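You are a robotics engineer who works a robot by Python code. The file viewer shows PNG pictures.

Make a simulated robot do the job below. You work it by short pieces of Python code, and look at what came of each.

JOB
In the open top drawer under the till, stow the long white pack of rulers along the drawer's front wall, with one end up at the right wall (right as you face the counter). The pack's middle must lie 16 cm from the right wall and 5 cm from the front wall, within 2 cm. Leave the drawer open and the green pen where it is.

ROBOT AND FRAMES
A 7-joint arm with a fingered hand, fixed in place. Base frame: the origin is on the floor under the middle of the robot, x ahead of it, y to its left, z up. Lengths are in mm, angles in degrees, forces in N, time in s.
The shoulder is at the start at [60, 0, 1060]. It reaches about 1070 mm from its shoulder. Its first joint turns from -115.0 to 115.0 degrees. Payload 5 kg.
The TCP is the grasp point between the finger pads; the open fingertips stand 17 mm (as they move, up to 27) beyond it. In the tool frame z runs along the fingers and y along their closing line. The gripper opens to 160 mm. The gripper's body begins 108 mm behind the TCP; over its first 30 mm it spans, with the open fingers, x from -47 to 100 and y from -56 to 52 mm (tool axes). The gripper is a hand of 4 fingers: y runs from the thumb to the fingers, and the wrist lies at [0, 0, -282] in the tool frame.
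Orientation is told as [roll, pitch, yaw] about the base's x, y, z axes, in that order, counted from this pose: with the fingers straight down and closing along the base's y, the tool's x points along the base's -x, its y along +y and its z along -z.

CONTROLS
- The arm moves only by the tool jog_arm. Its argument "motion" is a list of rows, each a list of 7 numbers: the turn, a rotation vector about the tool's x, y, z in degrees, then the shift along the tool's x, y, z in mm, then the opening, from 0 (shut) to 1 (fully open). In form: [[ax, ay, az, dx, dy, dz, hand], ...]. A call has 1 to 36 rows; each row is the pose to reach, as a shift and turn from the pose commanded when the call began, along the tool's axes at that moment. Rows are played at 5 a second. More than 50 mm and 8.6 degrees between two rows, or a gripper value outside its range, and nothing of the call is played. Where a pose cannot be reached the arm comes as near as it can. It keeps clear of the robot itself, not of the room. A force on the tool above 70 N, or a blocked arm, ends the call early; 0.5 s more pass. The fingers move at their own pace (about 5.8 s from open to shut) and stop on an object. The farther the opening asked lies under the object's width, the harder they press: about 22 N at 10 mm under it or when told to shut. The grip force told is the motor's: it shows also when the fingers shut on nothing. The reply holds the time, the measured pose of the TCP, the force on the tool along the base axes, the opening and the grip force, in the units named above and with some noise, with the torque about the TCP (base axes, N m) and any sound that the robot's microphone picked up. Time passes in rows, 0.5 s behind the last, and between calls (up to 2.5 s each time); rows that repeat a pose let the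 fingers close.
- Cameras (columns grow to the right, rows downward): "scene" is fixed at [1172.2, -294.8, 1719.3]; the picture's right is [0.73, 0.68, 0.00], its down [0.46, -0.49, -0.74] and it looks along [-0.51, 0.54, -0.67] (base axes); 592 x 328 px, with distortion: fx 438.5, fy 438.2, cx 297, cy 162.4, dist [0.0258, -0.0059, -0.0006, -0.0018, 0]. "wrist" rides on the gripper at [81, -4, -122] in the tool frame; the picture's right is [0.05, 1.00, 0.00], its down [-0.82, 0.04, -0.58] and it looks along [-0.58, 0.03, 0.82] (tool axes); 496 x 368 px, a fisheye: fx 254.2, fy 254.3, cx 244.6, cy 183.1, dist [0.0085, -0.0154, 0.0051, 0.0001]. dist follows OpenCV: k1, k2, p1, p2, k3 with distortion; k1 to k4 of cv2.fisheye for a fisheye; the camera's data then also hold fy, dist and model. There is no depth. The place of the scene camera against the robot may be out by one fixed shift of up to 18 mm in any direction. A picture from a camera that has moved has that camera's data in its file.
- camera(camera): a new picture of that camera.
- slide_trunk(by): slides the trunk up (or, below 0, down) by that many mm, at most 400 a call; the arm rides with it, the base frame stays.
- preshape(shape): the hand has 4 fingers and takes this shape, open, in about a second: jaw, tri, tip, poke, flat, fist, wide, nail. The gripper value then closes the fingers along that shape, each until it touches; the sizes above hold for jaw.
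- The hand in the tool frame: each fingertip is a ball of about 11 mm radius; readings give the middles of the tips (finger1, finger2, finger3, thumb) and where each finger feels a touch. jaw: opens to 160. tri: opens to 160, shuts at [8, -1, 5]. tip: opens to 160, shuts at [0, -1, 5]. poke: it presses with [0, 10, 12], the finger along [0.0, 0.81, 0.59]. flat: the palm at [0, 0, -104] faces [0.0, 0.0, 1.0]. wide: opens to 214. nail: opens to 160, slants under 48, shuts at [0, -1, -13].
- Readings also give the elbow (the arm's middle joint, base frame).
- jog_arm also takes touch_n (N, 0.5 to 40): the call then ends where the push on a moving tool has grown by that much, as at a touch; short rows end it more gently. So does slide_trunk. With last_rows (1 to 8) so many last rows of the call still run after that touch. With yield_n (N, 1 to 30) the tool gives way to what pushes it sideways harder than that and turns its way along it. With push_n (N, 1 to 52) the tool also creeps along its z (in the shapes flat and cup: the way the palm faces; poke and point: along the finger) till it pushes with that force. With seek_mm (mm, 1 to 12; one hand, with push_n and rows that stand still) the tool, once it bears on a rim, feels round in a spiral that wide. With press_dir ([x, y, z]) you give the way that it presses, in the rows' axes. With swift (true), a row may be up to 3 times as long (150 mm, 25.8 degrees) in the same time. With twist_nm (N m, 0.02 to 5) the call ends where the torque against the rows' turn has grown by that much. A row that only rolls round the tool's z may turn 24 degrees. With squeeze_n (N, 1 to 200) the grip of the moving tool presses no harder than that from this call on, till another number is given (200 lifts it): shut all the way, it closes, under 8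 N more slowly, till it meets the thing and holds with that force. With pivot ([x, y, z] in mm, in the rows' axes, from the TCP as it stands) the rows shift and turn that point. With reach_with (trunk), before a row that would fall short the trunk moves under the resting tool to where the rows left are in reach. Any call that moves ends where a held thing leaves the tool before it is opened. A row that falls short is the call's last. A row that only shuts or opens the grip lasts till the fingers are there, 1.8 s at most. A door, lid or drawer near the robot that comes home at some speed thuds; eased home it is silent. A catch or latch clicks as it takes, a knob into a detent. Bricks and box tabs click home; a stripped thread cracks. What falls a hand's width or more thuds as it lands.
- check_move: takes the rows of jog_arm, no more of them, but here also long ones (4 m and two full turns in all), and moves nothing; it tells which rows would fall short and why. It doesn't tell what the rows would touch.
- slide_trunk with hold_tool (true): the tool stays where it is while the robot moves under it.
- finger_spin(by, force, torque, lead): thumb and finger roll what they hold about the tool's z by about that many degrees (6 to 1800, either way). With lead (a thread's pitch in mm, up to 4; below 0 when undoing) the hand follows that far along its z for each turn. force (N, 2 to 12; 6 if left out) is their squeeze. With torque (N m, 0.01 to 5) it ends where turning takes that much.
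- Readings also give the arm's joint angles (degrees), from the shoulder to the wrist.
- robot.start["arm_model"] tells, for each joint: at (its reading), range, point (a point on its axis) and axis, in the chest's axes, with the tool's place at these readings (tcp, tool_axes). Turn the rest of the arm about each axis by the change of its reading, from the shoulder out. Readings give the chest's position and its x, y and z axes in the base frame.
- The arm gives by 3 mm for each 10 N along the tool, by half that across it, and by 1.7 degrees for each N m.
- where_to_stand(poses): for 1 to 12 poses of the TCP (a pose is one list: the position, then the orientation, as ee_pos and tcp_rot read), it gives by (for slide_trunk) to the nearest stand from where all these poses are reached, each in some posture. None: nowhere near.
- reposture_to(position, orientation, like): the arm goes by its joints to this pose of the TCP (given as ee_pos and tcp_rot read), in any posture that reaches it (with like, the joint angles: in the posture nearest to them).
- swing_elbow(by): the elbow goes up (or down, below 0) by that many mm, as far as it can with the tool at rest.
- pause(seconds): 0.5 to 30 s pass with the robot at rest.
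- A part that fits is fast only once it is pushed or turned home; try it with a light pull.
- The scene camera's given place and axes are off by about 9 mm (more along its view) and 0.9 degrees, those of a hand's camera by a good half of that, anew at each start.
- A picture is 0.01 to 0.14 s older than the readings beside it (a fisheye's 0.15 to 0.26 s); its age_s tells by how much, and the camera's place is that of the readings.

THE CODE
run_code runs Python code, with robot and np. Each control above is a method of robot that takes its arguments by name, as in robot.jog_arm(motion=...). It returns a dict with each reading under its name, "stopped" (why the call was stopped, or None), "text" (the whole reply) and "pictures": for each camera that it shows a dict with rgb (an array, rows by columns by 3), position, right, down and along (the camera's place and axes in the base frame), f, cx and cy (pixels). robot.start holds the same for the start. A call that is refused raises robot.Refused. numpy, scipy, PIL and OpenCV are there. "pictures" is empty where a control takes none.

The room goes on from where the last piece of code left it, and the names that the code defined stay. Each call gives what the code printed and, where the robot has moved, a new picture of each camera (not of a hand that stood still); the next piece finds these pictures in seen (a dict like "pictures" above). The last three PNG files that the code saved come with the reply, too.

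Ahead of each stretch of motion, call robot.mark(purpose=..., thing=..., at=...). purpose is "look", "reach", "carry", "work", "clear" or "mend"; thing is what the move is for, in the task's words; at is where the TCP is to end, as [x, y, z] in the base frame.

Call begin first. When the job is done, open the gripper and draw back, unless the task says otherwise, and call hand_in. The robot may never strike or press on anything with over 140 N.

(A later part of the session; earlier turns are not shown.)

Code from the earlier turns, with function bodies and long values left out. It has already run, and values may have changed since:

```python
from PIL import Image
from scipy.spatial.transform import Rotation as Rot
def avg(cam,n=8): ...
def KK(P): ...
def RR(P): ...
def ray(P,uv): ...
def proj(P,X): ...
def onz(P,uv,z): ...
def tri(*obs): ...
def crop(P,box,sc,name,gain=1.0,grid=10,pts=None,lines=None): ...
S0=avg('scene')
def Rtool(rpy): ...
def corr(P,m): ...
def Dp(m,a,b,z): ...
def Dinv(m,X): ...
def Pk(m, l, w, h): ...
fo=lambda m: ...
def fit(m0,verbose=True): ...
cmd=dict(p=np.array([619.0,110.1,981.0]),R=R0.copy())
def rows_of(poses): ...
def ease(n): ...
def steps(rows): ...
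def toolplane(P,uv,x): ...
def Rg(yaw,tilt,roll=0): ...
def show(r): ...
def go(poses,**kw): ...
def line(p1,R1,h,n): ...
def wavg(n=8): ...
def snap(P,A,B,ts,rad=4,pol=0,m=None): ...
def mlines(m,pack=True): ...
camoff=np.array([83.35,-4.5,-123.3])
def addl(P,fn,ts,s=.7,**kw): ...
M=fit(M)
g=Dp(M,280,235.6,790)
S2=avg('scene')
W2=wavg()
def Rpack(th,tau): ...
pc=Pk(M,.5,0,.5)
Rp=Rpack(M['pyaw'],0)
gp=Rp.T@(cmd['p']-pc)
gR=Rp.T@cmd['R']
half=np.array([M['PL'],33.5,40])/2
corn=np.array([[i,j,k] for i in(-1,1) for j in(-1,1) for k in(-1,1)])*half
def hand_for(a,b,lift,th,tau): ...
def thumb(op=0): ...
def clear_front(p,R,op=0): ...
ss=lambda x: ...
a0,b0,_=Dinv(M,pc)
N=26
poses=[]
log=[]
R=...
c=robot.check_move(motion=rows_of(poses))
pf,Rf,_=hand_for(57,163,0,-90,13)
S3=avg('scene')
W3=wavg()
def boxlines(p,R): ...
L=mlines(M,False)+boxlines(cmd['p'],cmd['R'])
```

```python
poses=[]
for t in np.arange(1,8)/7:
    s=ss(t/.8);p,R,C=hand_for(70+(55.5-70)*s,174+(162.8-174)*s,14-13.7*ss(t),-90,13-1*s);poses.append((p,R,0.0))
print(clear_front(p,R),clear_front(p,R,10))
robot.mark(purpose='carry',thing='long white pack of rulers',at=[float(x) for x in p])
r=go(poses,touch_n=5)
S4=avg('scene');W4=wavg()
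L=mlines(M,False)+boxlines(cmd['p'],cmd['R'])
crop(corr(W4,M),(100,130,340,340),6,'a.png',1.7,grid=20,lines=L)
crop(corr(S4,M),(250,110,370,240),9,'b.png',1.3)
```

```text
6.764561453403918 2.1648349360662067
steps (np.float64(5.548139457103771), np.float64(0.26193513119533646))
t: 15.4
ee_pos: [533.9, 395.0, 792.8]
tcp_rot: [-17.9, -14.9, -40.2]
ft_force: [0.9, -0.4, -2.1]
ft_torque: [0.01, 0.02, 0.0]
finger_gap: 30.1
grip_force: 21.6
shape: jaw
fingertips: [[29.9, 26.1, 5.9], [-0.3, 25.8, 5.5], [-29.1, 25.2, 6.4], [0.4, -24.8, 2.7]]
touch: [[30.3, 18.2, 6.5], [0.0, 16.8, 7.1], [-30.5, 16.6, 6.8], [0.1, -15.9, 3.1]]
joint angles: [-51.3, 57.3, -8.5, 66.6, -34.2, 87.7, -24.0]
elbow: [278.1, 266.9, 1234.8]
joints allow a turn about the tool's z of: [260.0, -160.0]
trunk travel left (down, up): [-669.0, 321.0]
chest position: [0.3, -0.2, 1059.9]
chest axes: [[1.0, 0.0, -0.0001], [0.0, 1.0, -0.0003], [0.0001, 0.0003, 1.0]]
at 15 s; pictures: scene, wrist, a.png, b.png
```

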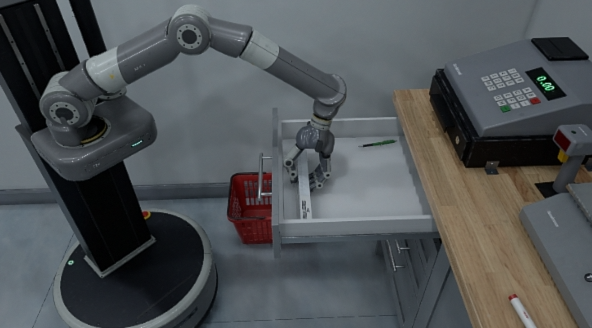

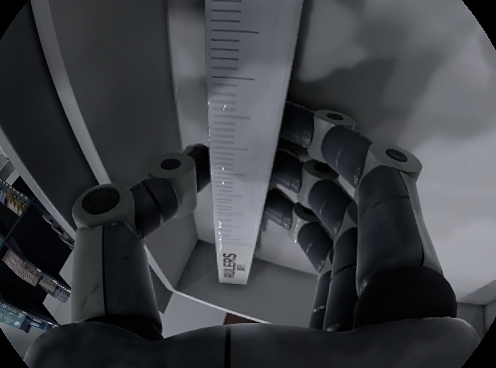

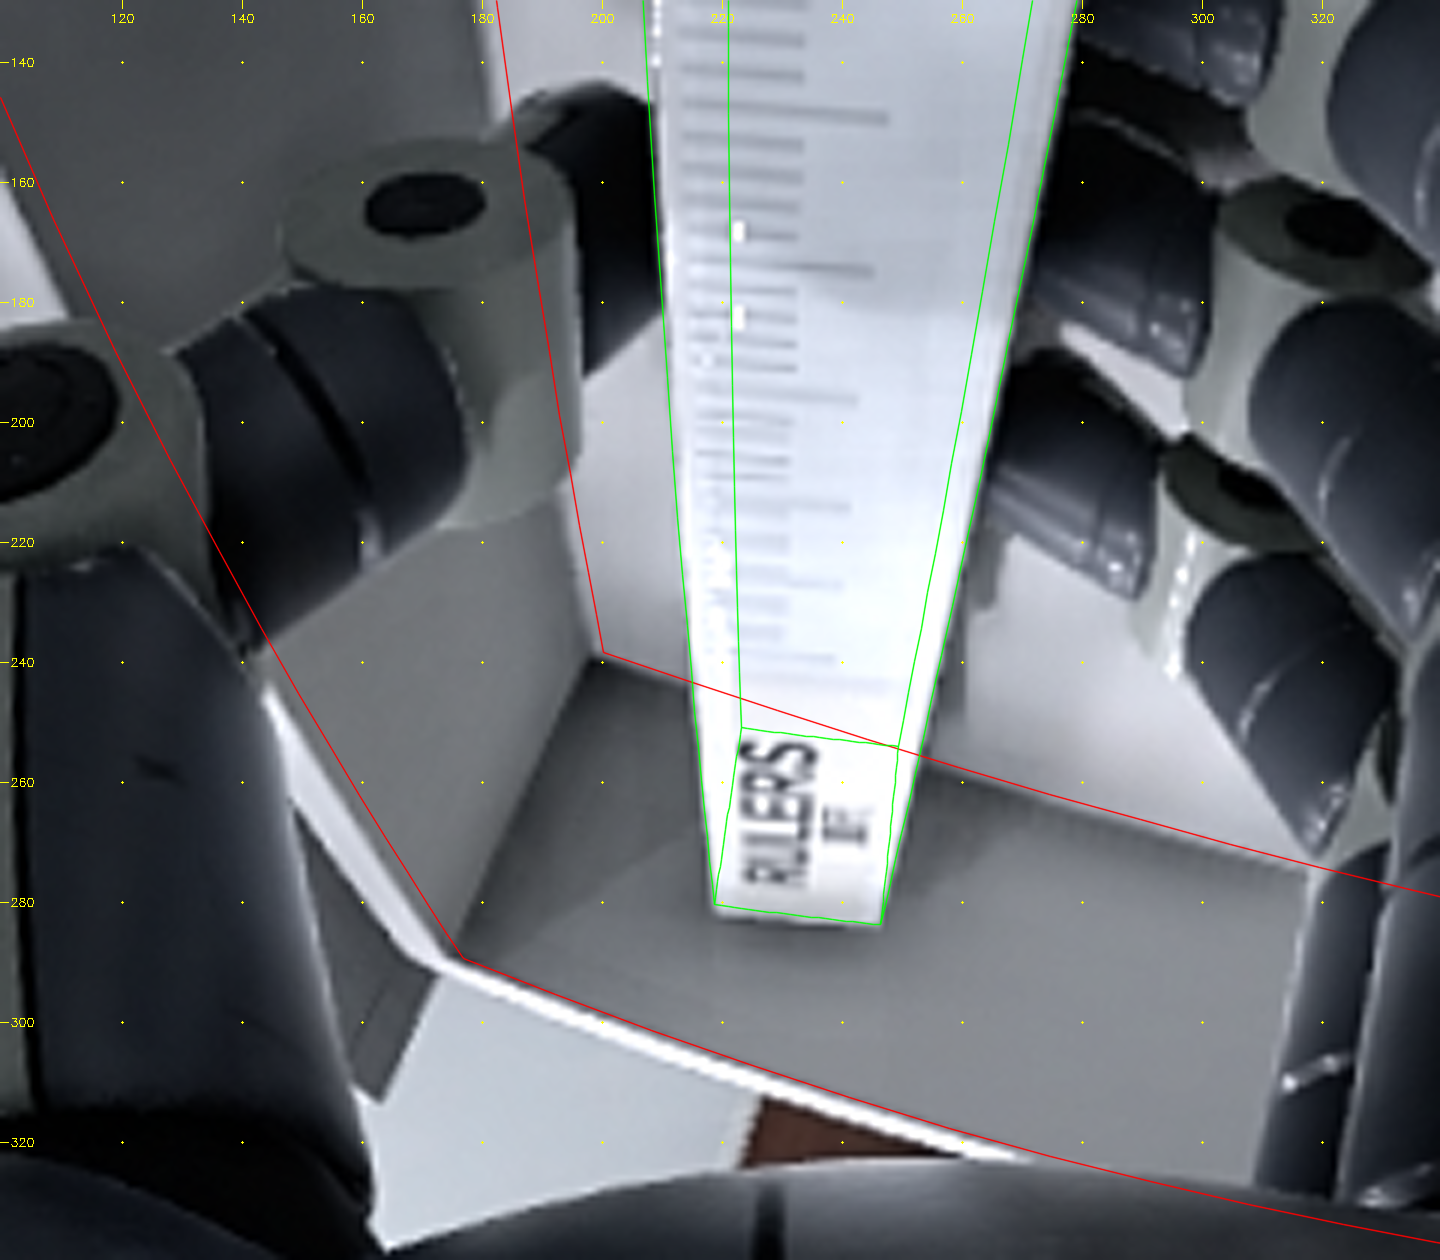

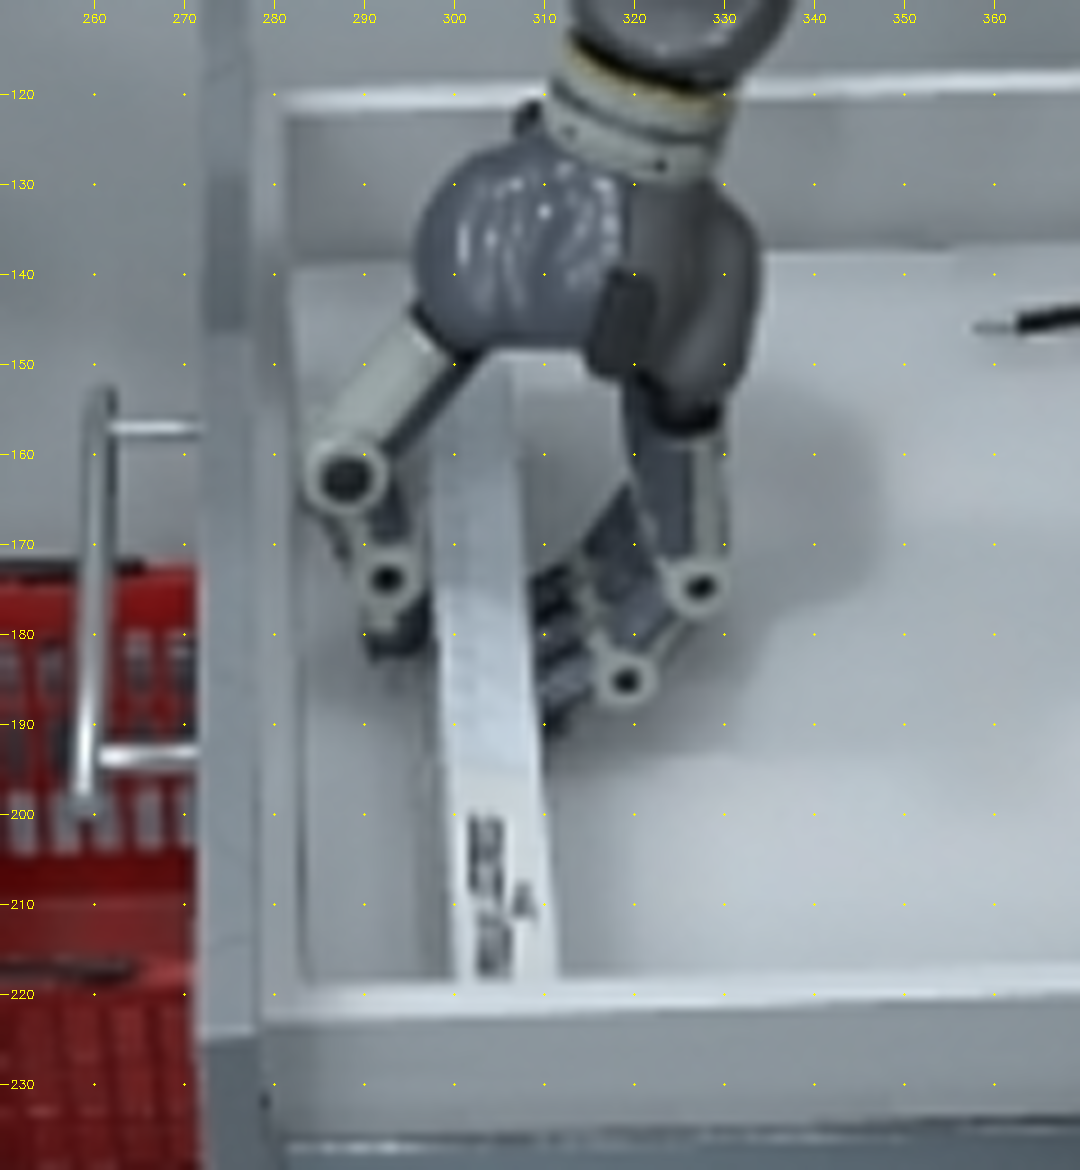

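```python
p0=cmd['p'].copy();R=cmd['R'];ua=Dp(M,1,0,0)-Dp(M,0,0,0);ub=Dp(M,0,1,0)-Dp(M,0,0,0);uz=np.array([0,0,1.])
pe=p0+uz*190+ua*35+ub*45
robot.mark(purpose='clear',thing='long white pack of rulers',at=[float(x) for x in pe])
r=go([(p0+uz*z,R,h) for z,h in [(0,.2),(0,.225),(.7,.25),(1.7,.28),(2.7,.31),(3,.31)]])
if r['stopped'] is None and r['finger_gap']>46 and np.linalg.norm(r['ft_force'])<6:
    poses=[]
    for s in ease(12):
        z=3+187*s;k=ss((z-25)/165);poses.append((p0+uz*z+(ua*35+ub*45)*k,R,.31 if z<70 else .55))
    r=go(poses)
S5=avg('scene');W5=wavg()
crop(corr(W5,M),(0,0,496,368),3,'a.png',1.4,grid=20,lines=mlines(M,False))
crop(corr(S5,M),(260,120,410,235),10,'b.png',1.3)
```

```text
steps (np.float64(1.0), np.float64(0.0))
t: 17.8
ee_pos: [534.4, 394.9, 797.3]
tcp_rot: [-17.7, -14.7, -40.1]
ft_force: [-1.4, -0.6, 3.1]
ft_torque: [0.11, 0.04, 0.02]
finger_gap: 50.2
grip_force: 0.1
shape: jaw
fingertips: [[29.9, 38.3, 6.0], [0.9, 35.5, 6.8], [-30.2, 36.3, 6.0], [0.4, -37.6, 4.5]]
touch: [[36.0, 37.8, 18.2], -, -, -]
joint angles: [-51.3, 56.9, -8.5, 66.8, -34.3, 87.8, -24.2]
elbow: [281.7, 267.9, 1239.7]
joints allow a turn about the tool's z of: [260.0, -160.0]
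trunk travel left (down, up): [-669.0, 321.0]
chest position: [0.1, -0.4, 1059.9]
chest axes: [[1.0, 0.0, 0.0002], [0.0, 1.0, -0.0001], [-0.0002, 0.0001, 1.0]]
steps (np.float64(26.047495807329266), np.float64(0.0))
t: 20.6
ee_pos: [526.5, 451.0, 982.7]
tcp_rot: [-17.7, -14.7, -40.0]
ft_force: [0.1, 0.1, -0.3]
ft_torque: [-0.01, -0.02, 0.02]
finger_gap: 87.2
grip_force: 0.1
shape: jaw
fingertips: [[29.8, 53.1, 5.7], [0.3, 53.7, 6.3], [-29.8, 54.6, 6.4], [-0.2, -56.4, 4.1]]
joint angles: [-54.7, 54.4, -12.4, 43.5, -48.5, 124.0, -45.1]
elbow: [262.5, 270.3, 1255.1]
joints allow a turn about the tool's z of: [270.0, -130.0]
trunk travel left (down, up): [-669.0, 321.0]
chest position: [0.3, -0.2, 1059.9]
chest axes: [[1.0, 0.0, -0.0001], [0.0, 1.0, -0.0003], [0.0001, 0.0003, 1.0]]
at 21 s; pictures: scene, wrist, a.png, b.png
```

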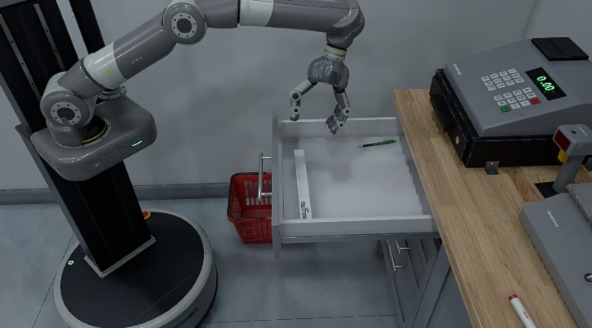

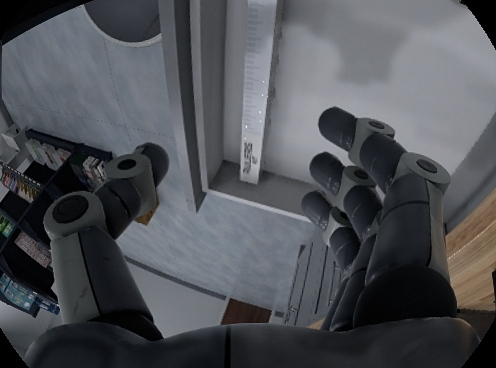

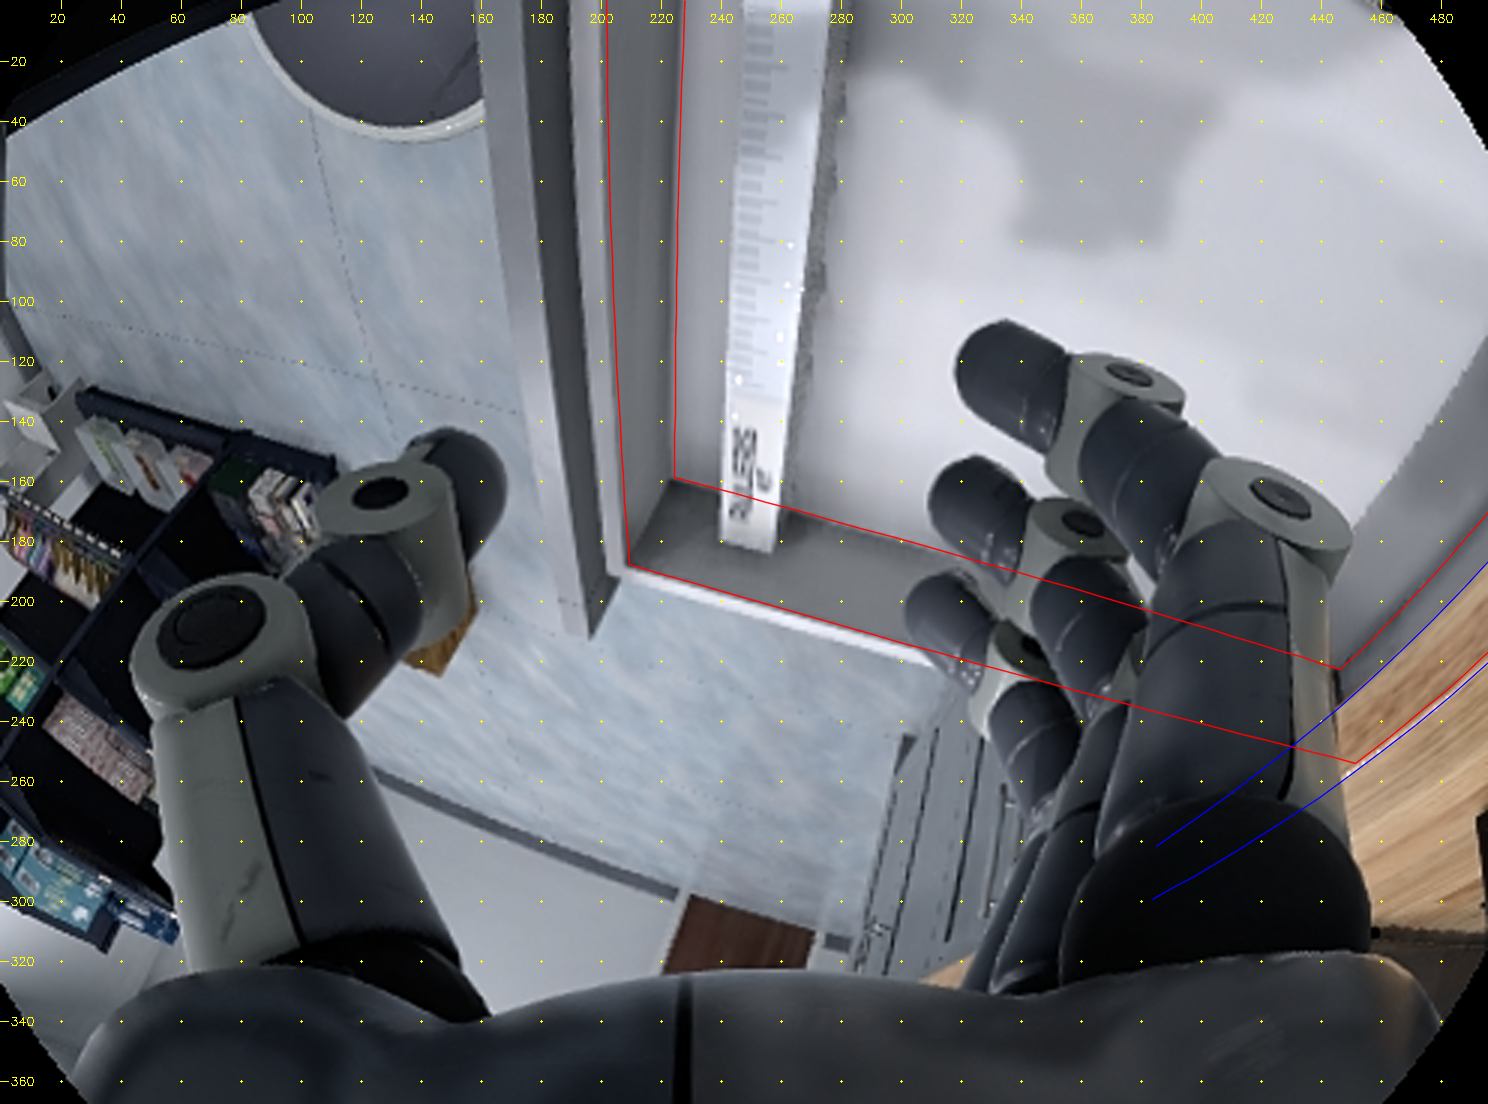

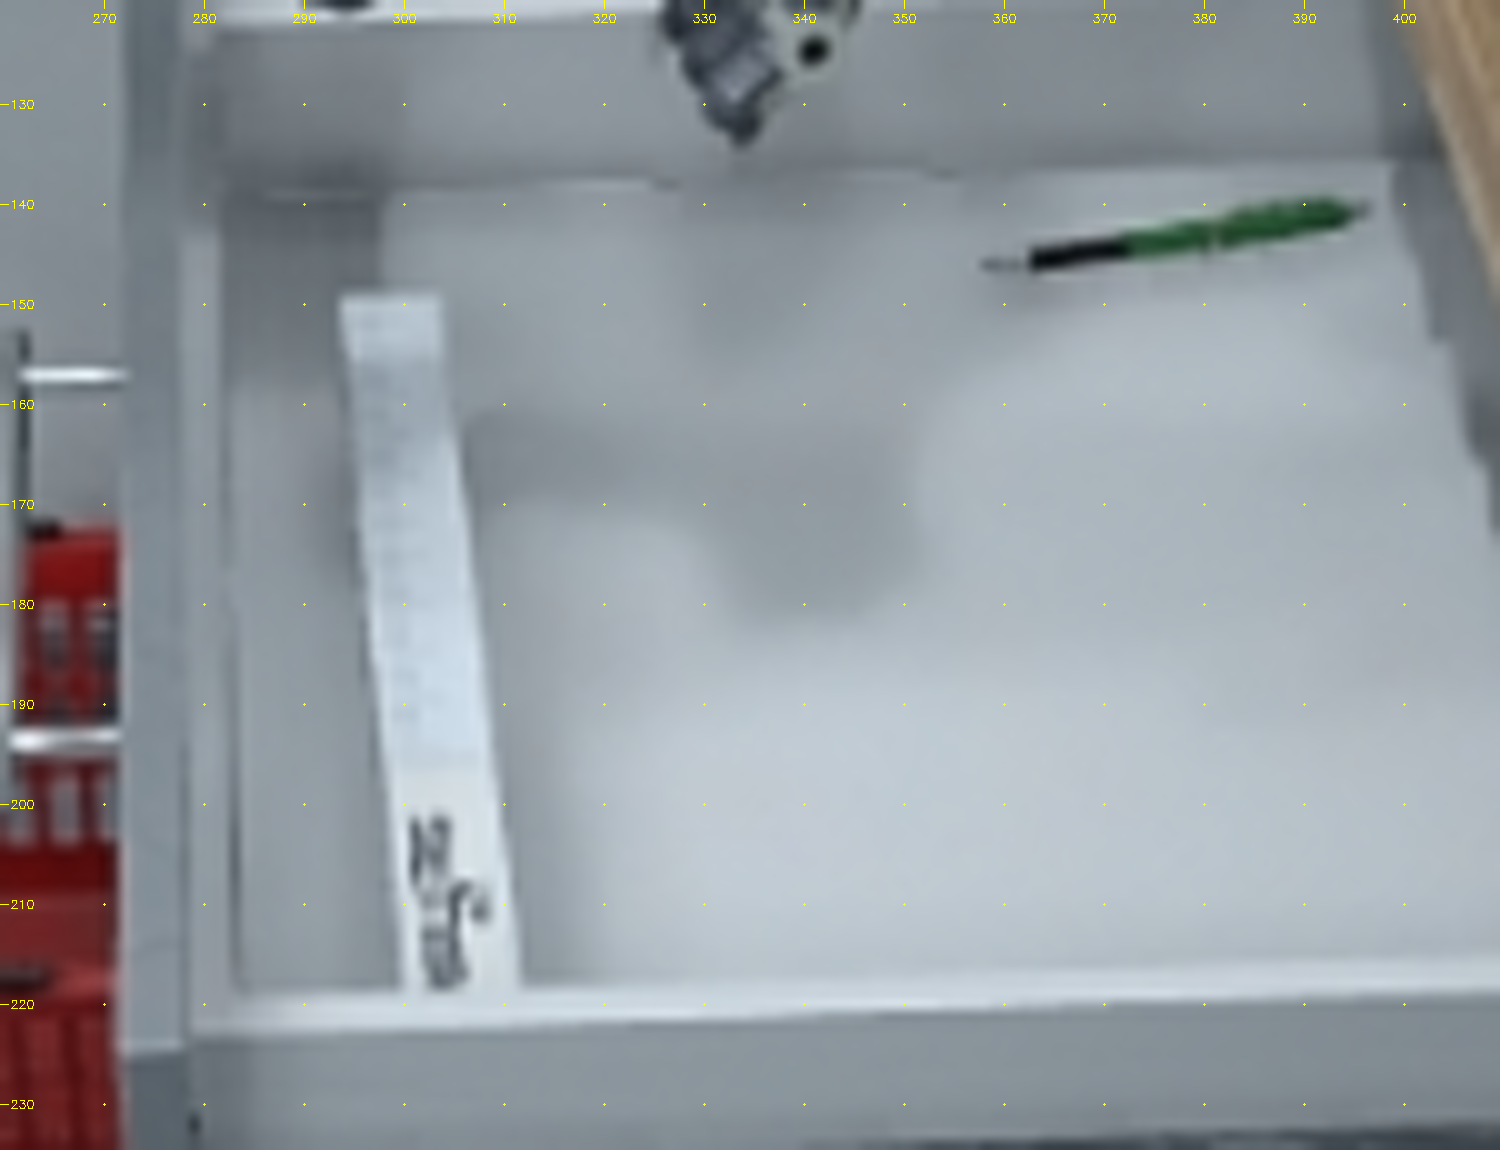

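```python
Sc=corr(S5,M);Wc=corr(W5,M);zt=M['zf']+M['PH']
le=np.array([Dinv(M,onz(Sc,p,zt)) for p in [(293.6,149.1),(303.6,148.9)]]);print('left end',le)
print('near right (scene)',[Dinv(M,onz(Sc,p,zt)) for p in [(299.9,218),(311.6,218)]])
re=np.array([Dinv(M,onz(Wc,p,zt)) for p in [(239.7,180),(257.2,184.2)]]);print('right end',re)
print('corner (wrist)',Dinv(M,onz(Wc,(208,188.2),M['zw'])))
l,rr_=le.mean(0),re.mean(0);print('middle',(l+rr_)/2,'len',np.linalg.norm(l-rr_),'angle',np.degrees(np.arctan2(l[0]-rr_[0],l[1]-rr_[1])))
d=np.abs(S5['rgb']-S0['rgb']).mean(2);Image.fromarray(np.clip(d*5,0,255).astype(np.uint8)).resize((1184,656)).save('a.png')
crop(W5,(190,120,300,215),11,'b.png',1.5)
```

```text
left end [[ 38.4 325.3 798.6]
 [ 70.8 324.8 798.6]]
near right (scene) [array([ 45.5,  33.3, 798.6]), array([ 77.6,  31.8, 798.6])]
right end [[ 43.8  -1.2 798.6]
 [ 76.1   0.7 798.6]]
corner (wrist) [ -2.6  -2.7 834.3]
middle [ 57.3 162.4 798.6] len 325.37226113731384 angle -0.9467441693866707
at 21 s; pictures: a.png, b.png
```

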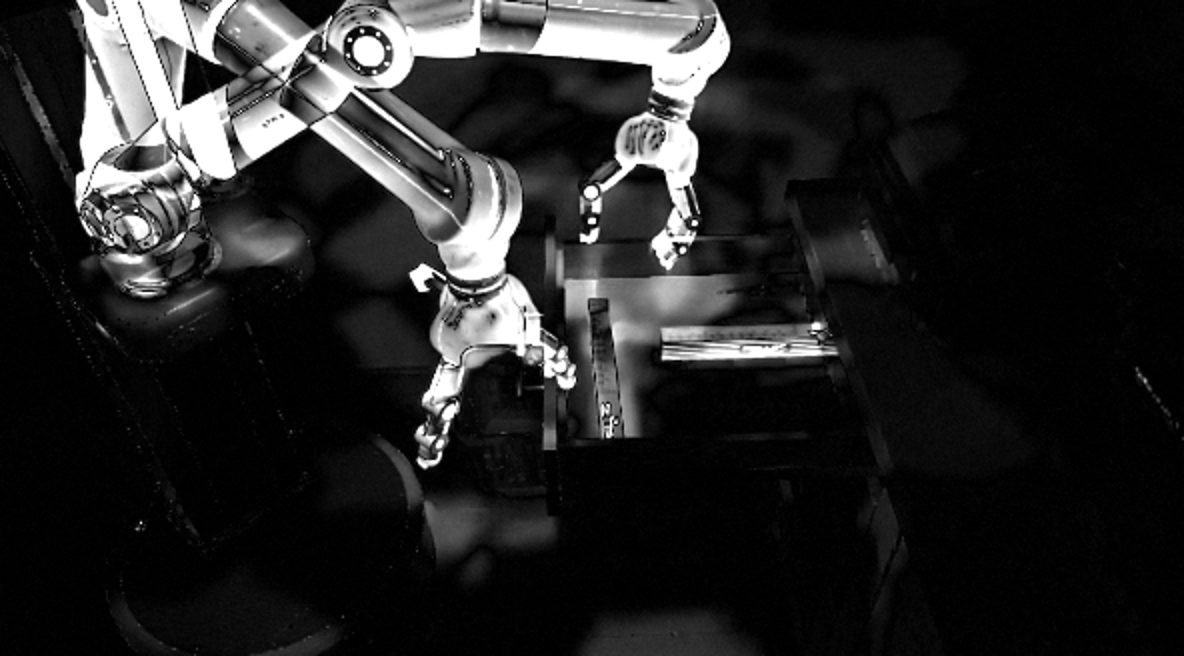

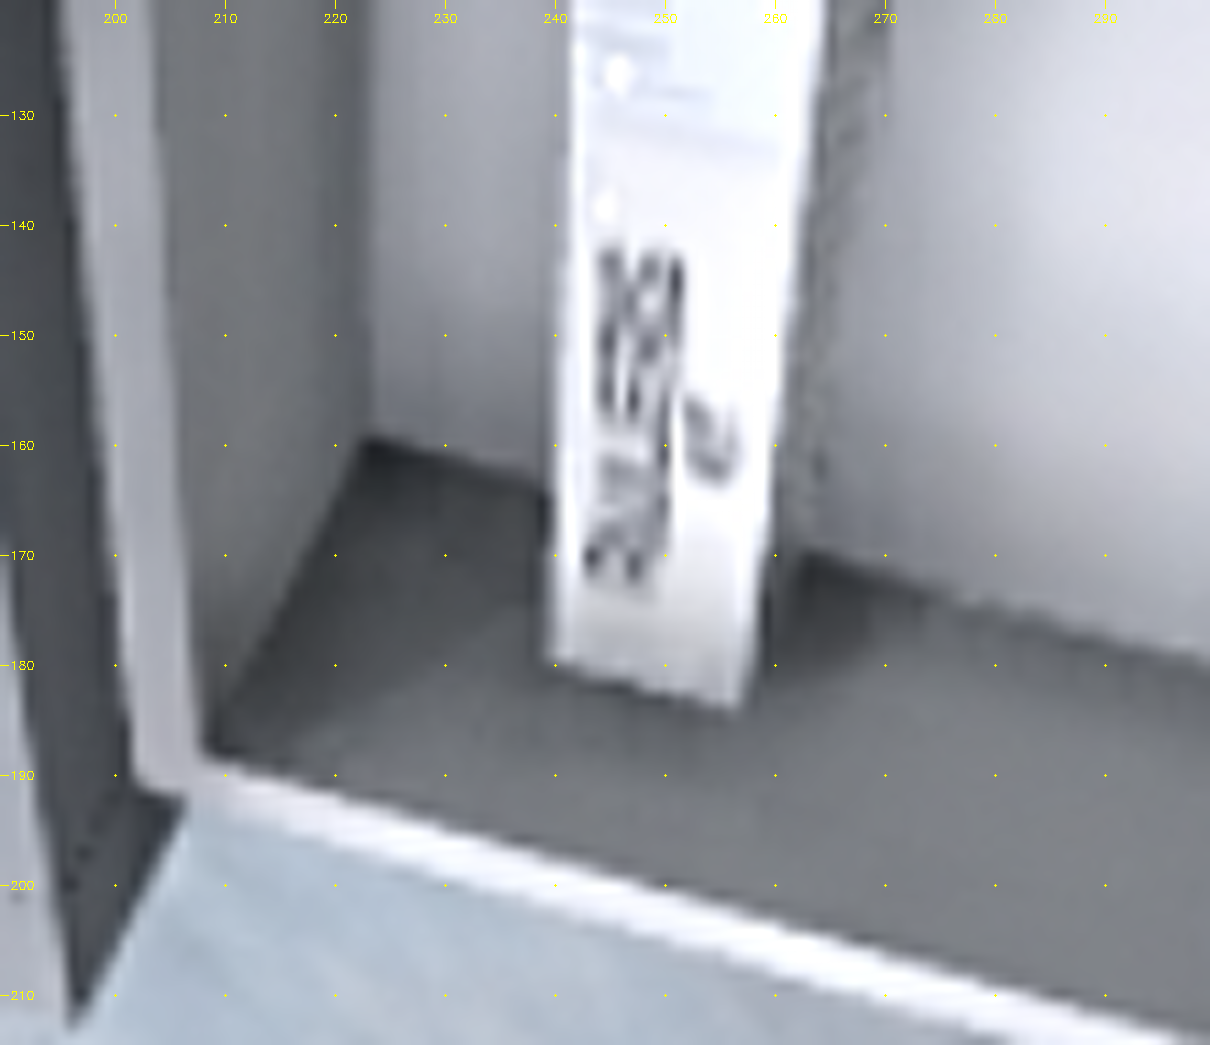

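Request:
hand_in()

```text
Handed in.
```

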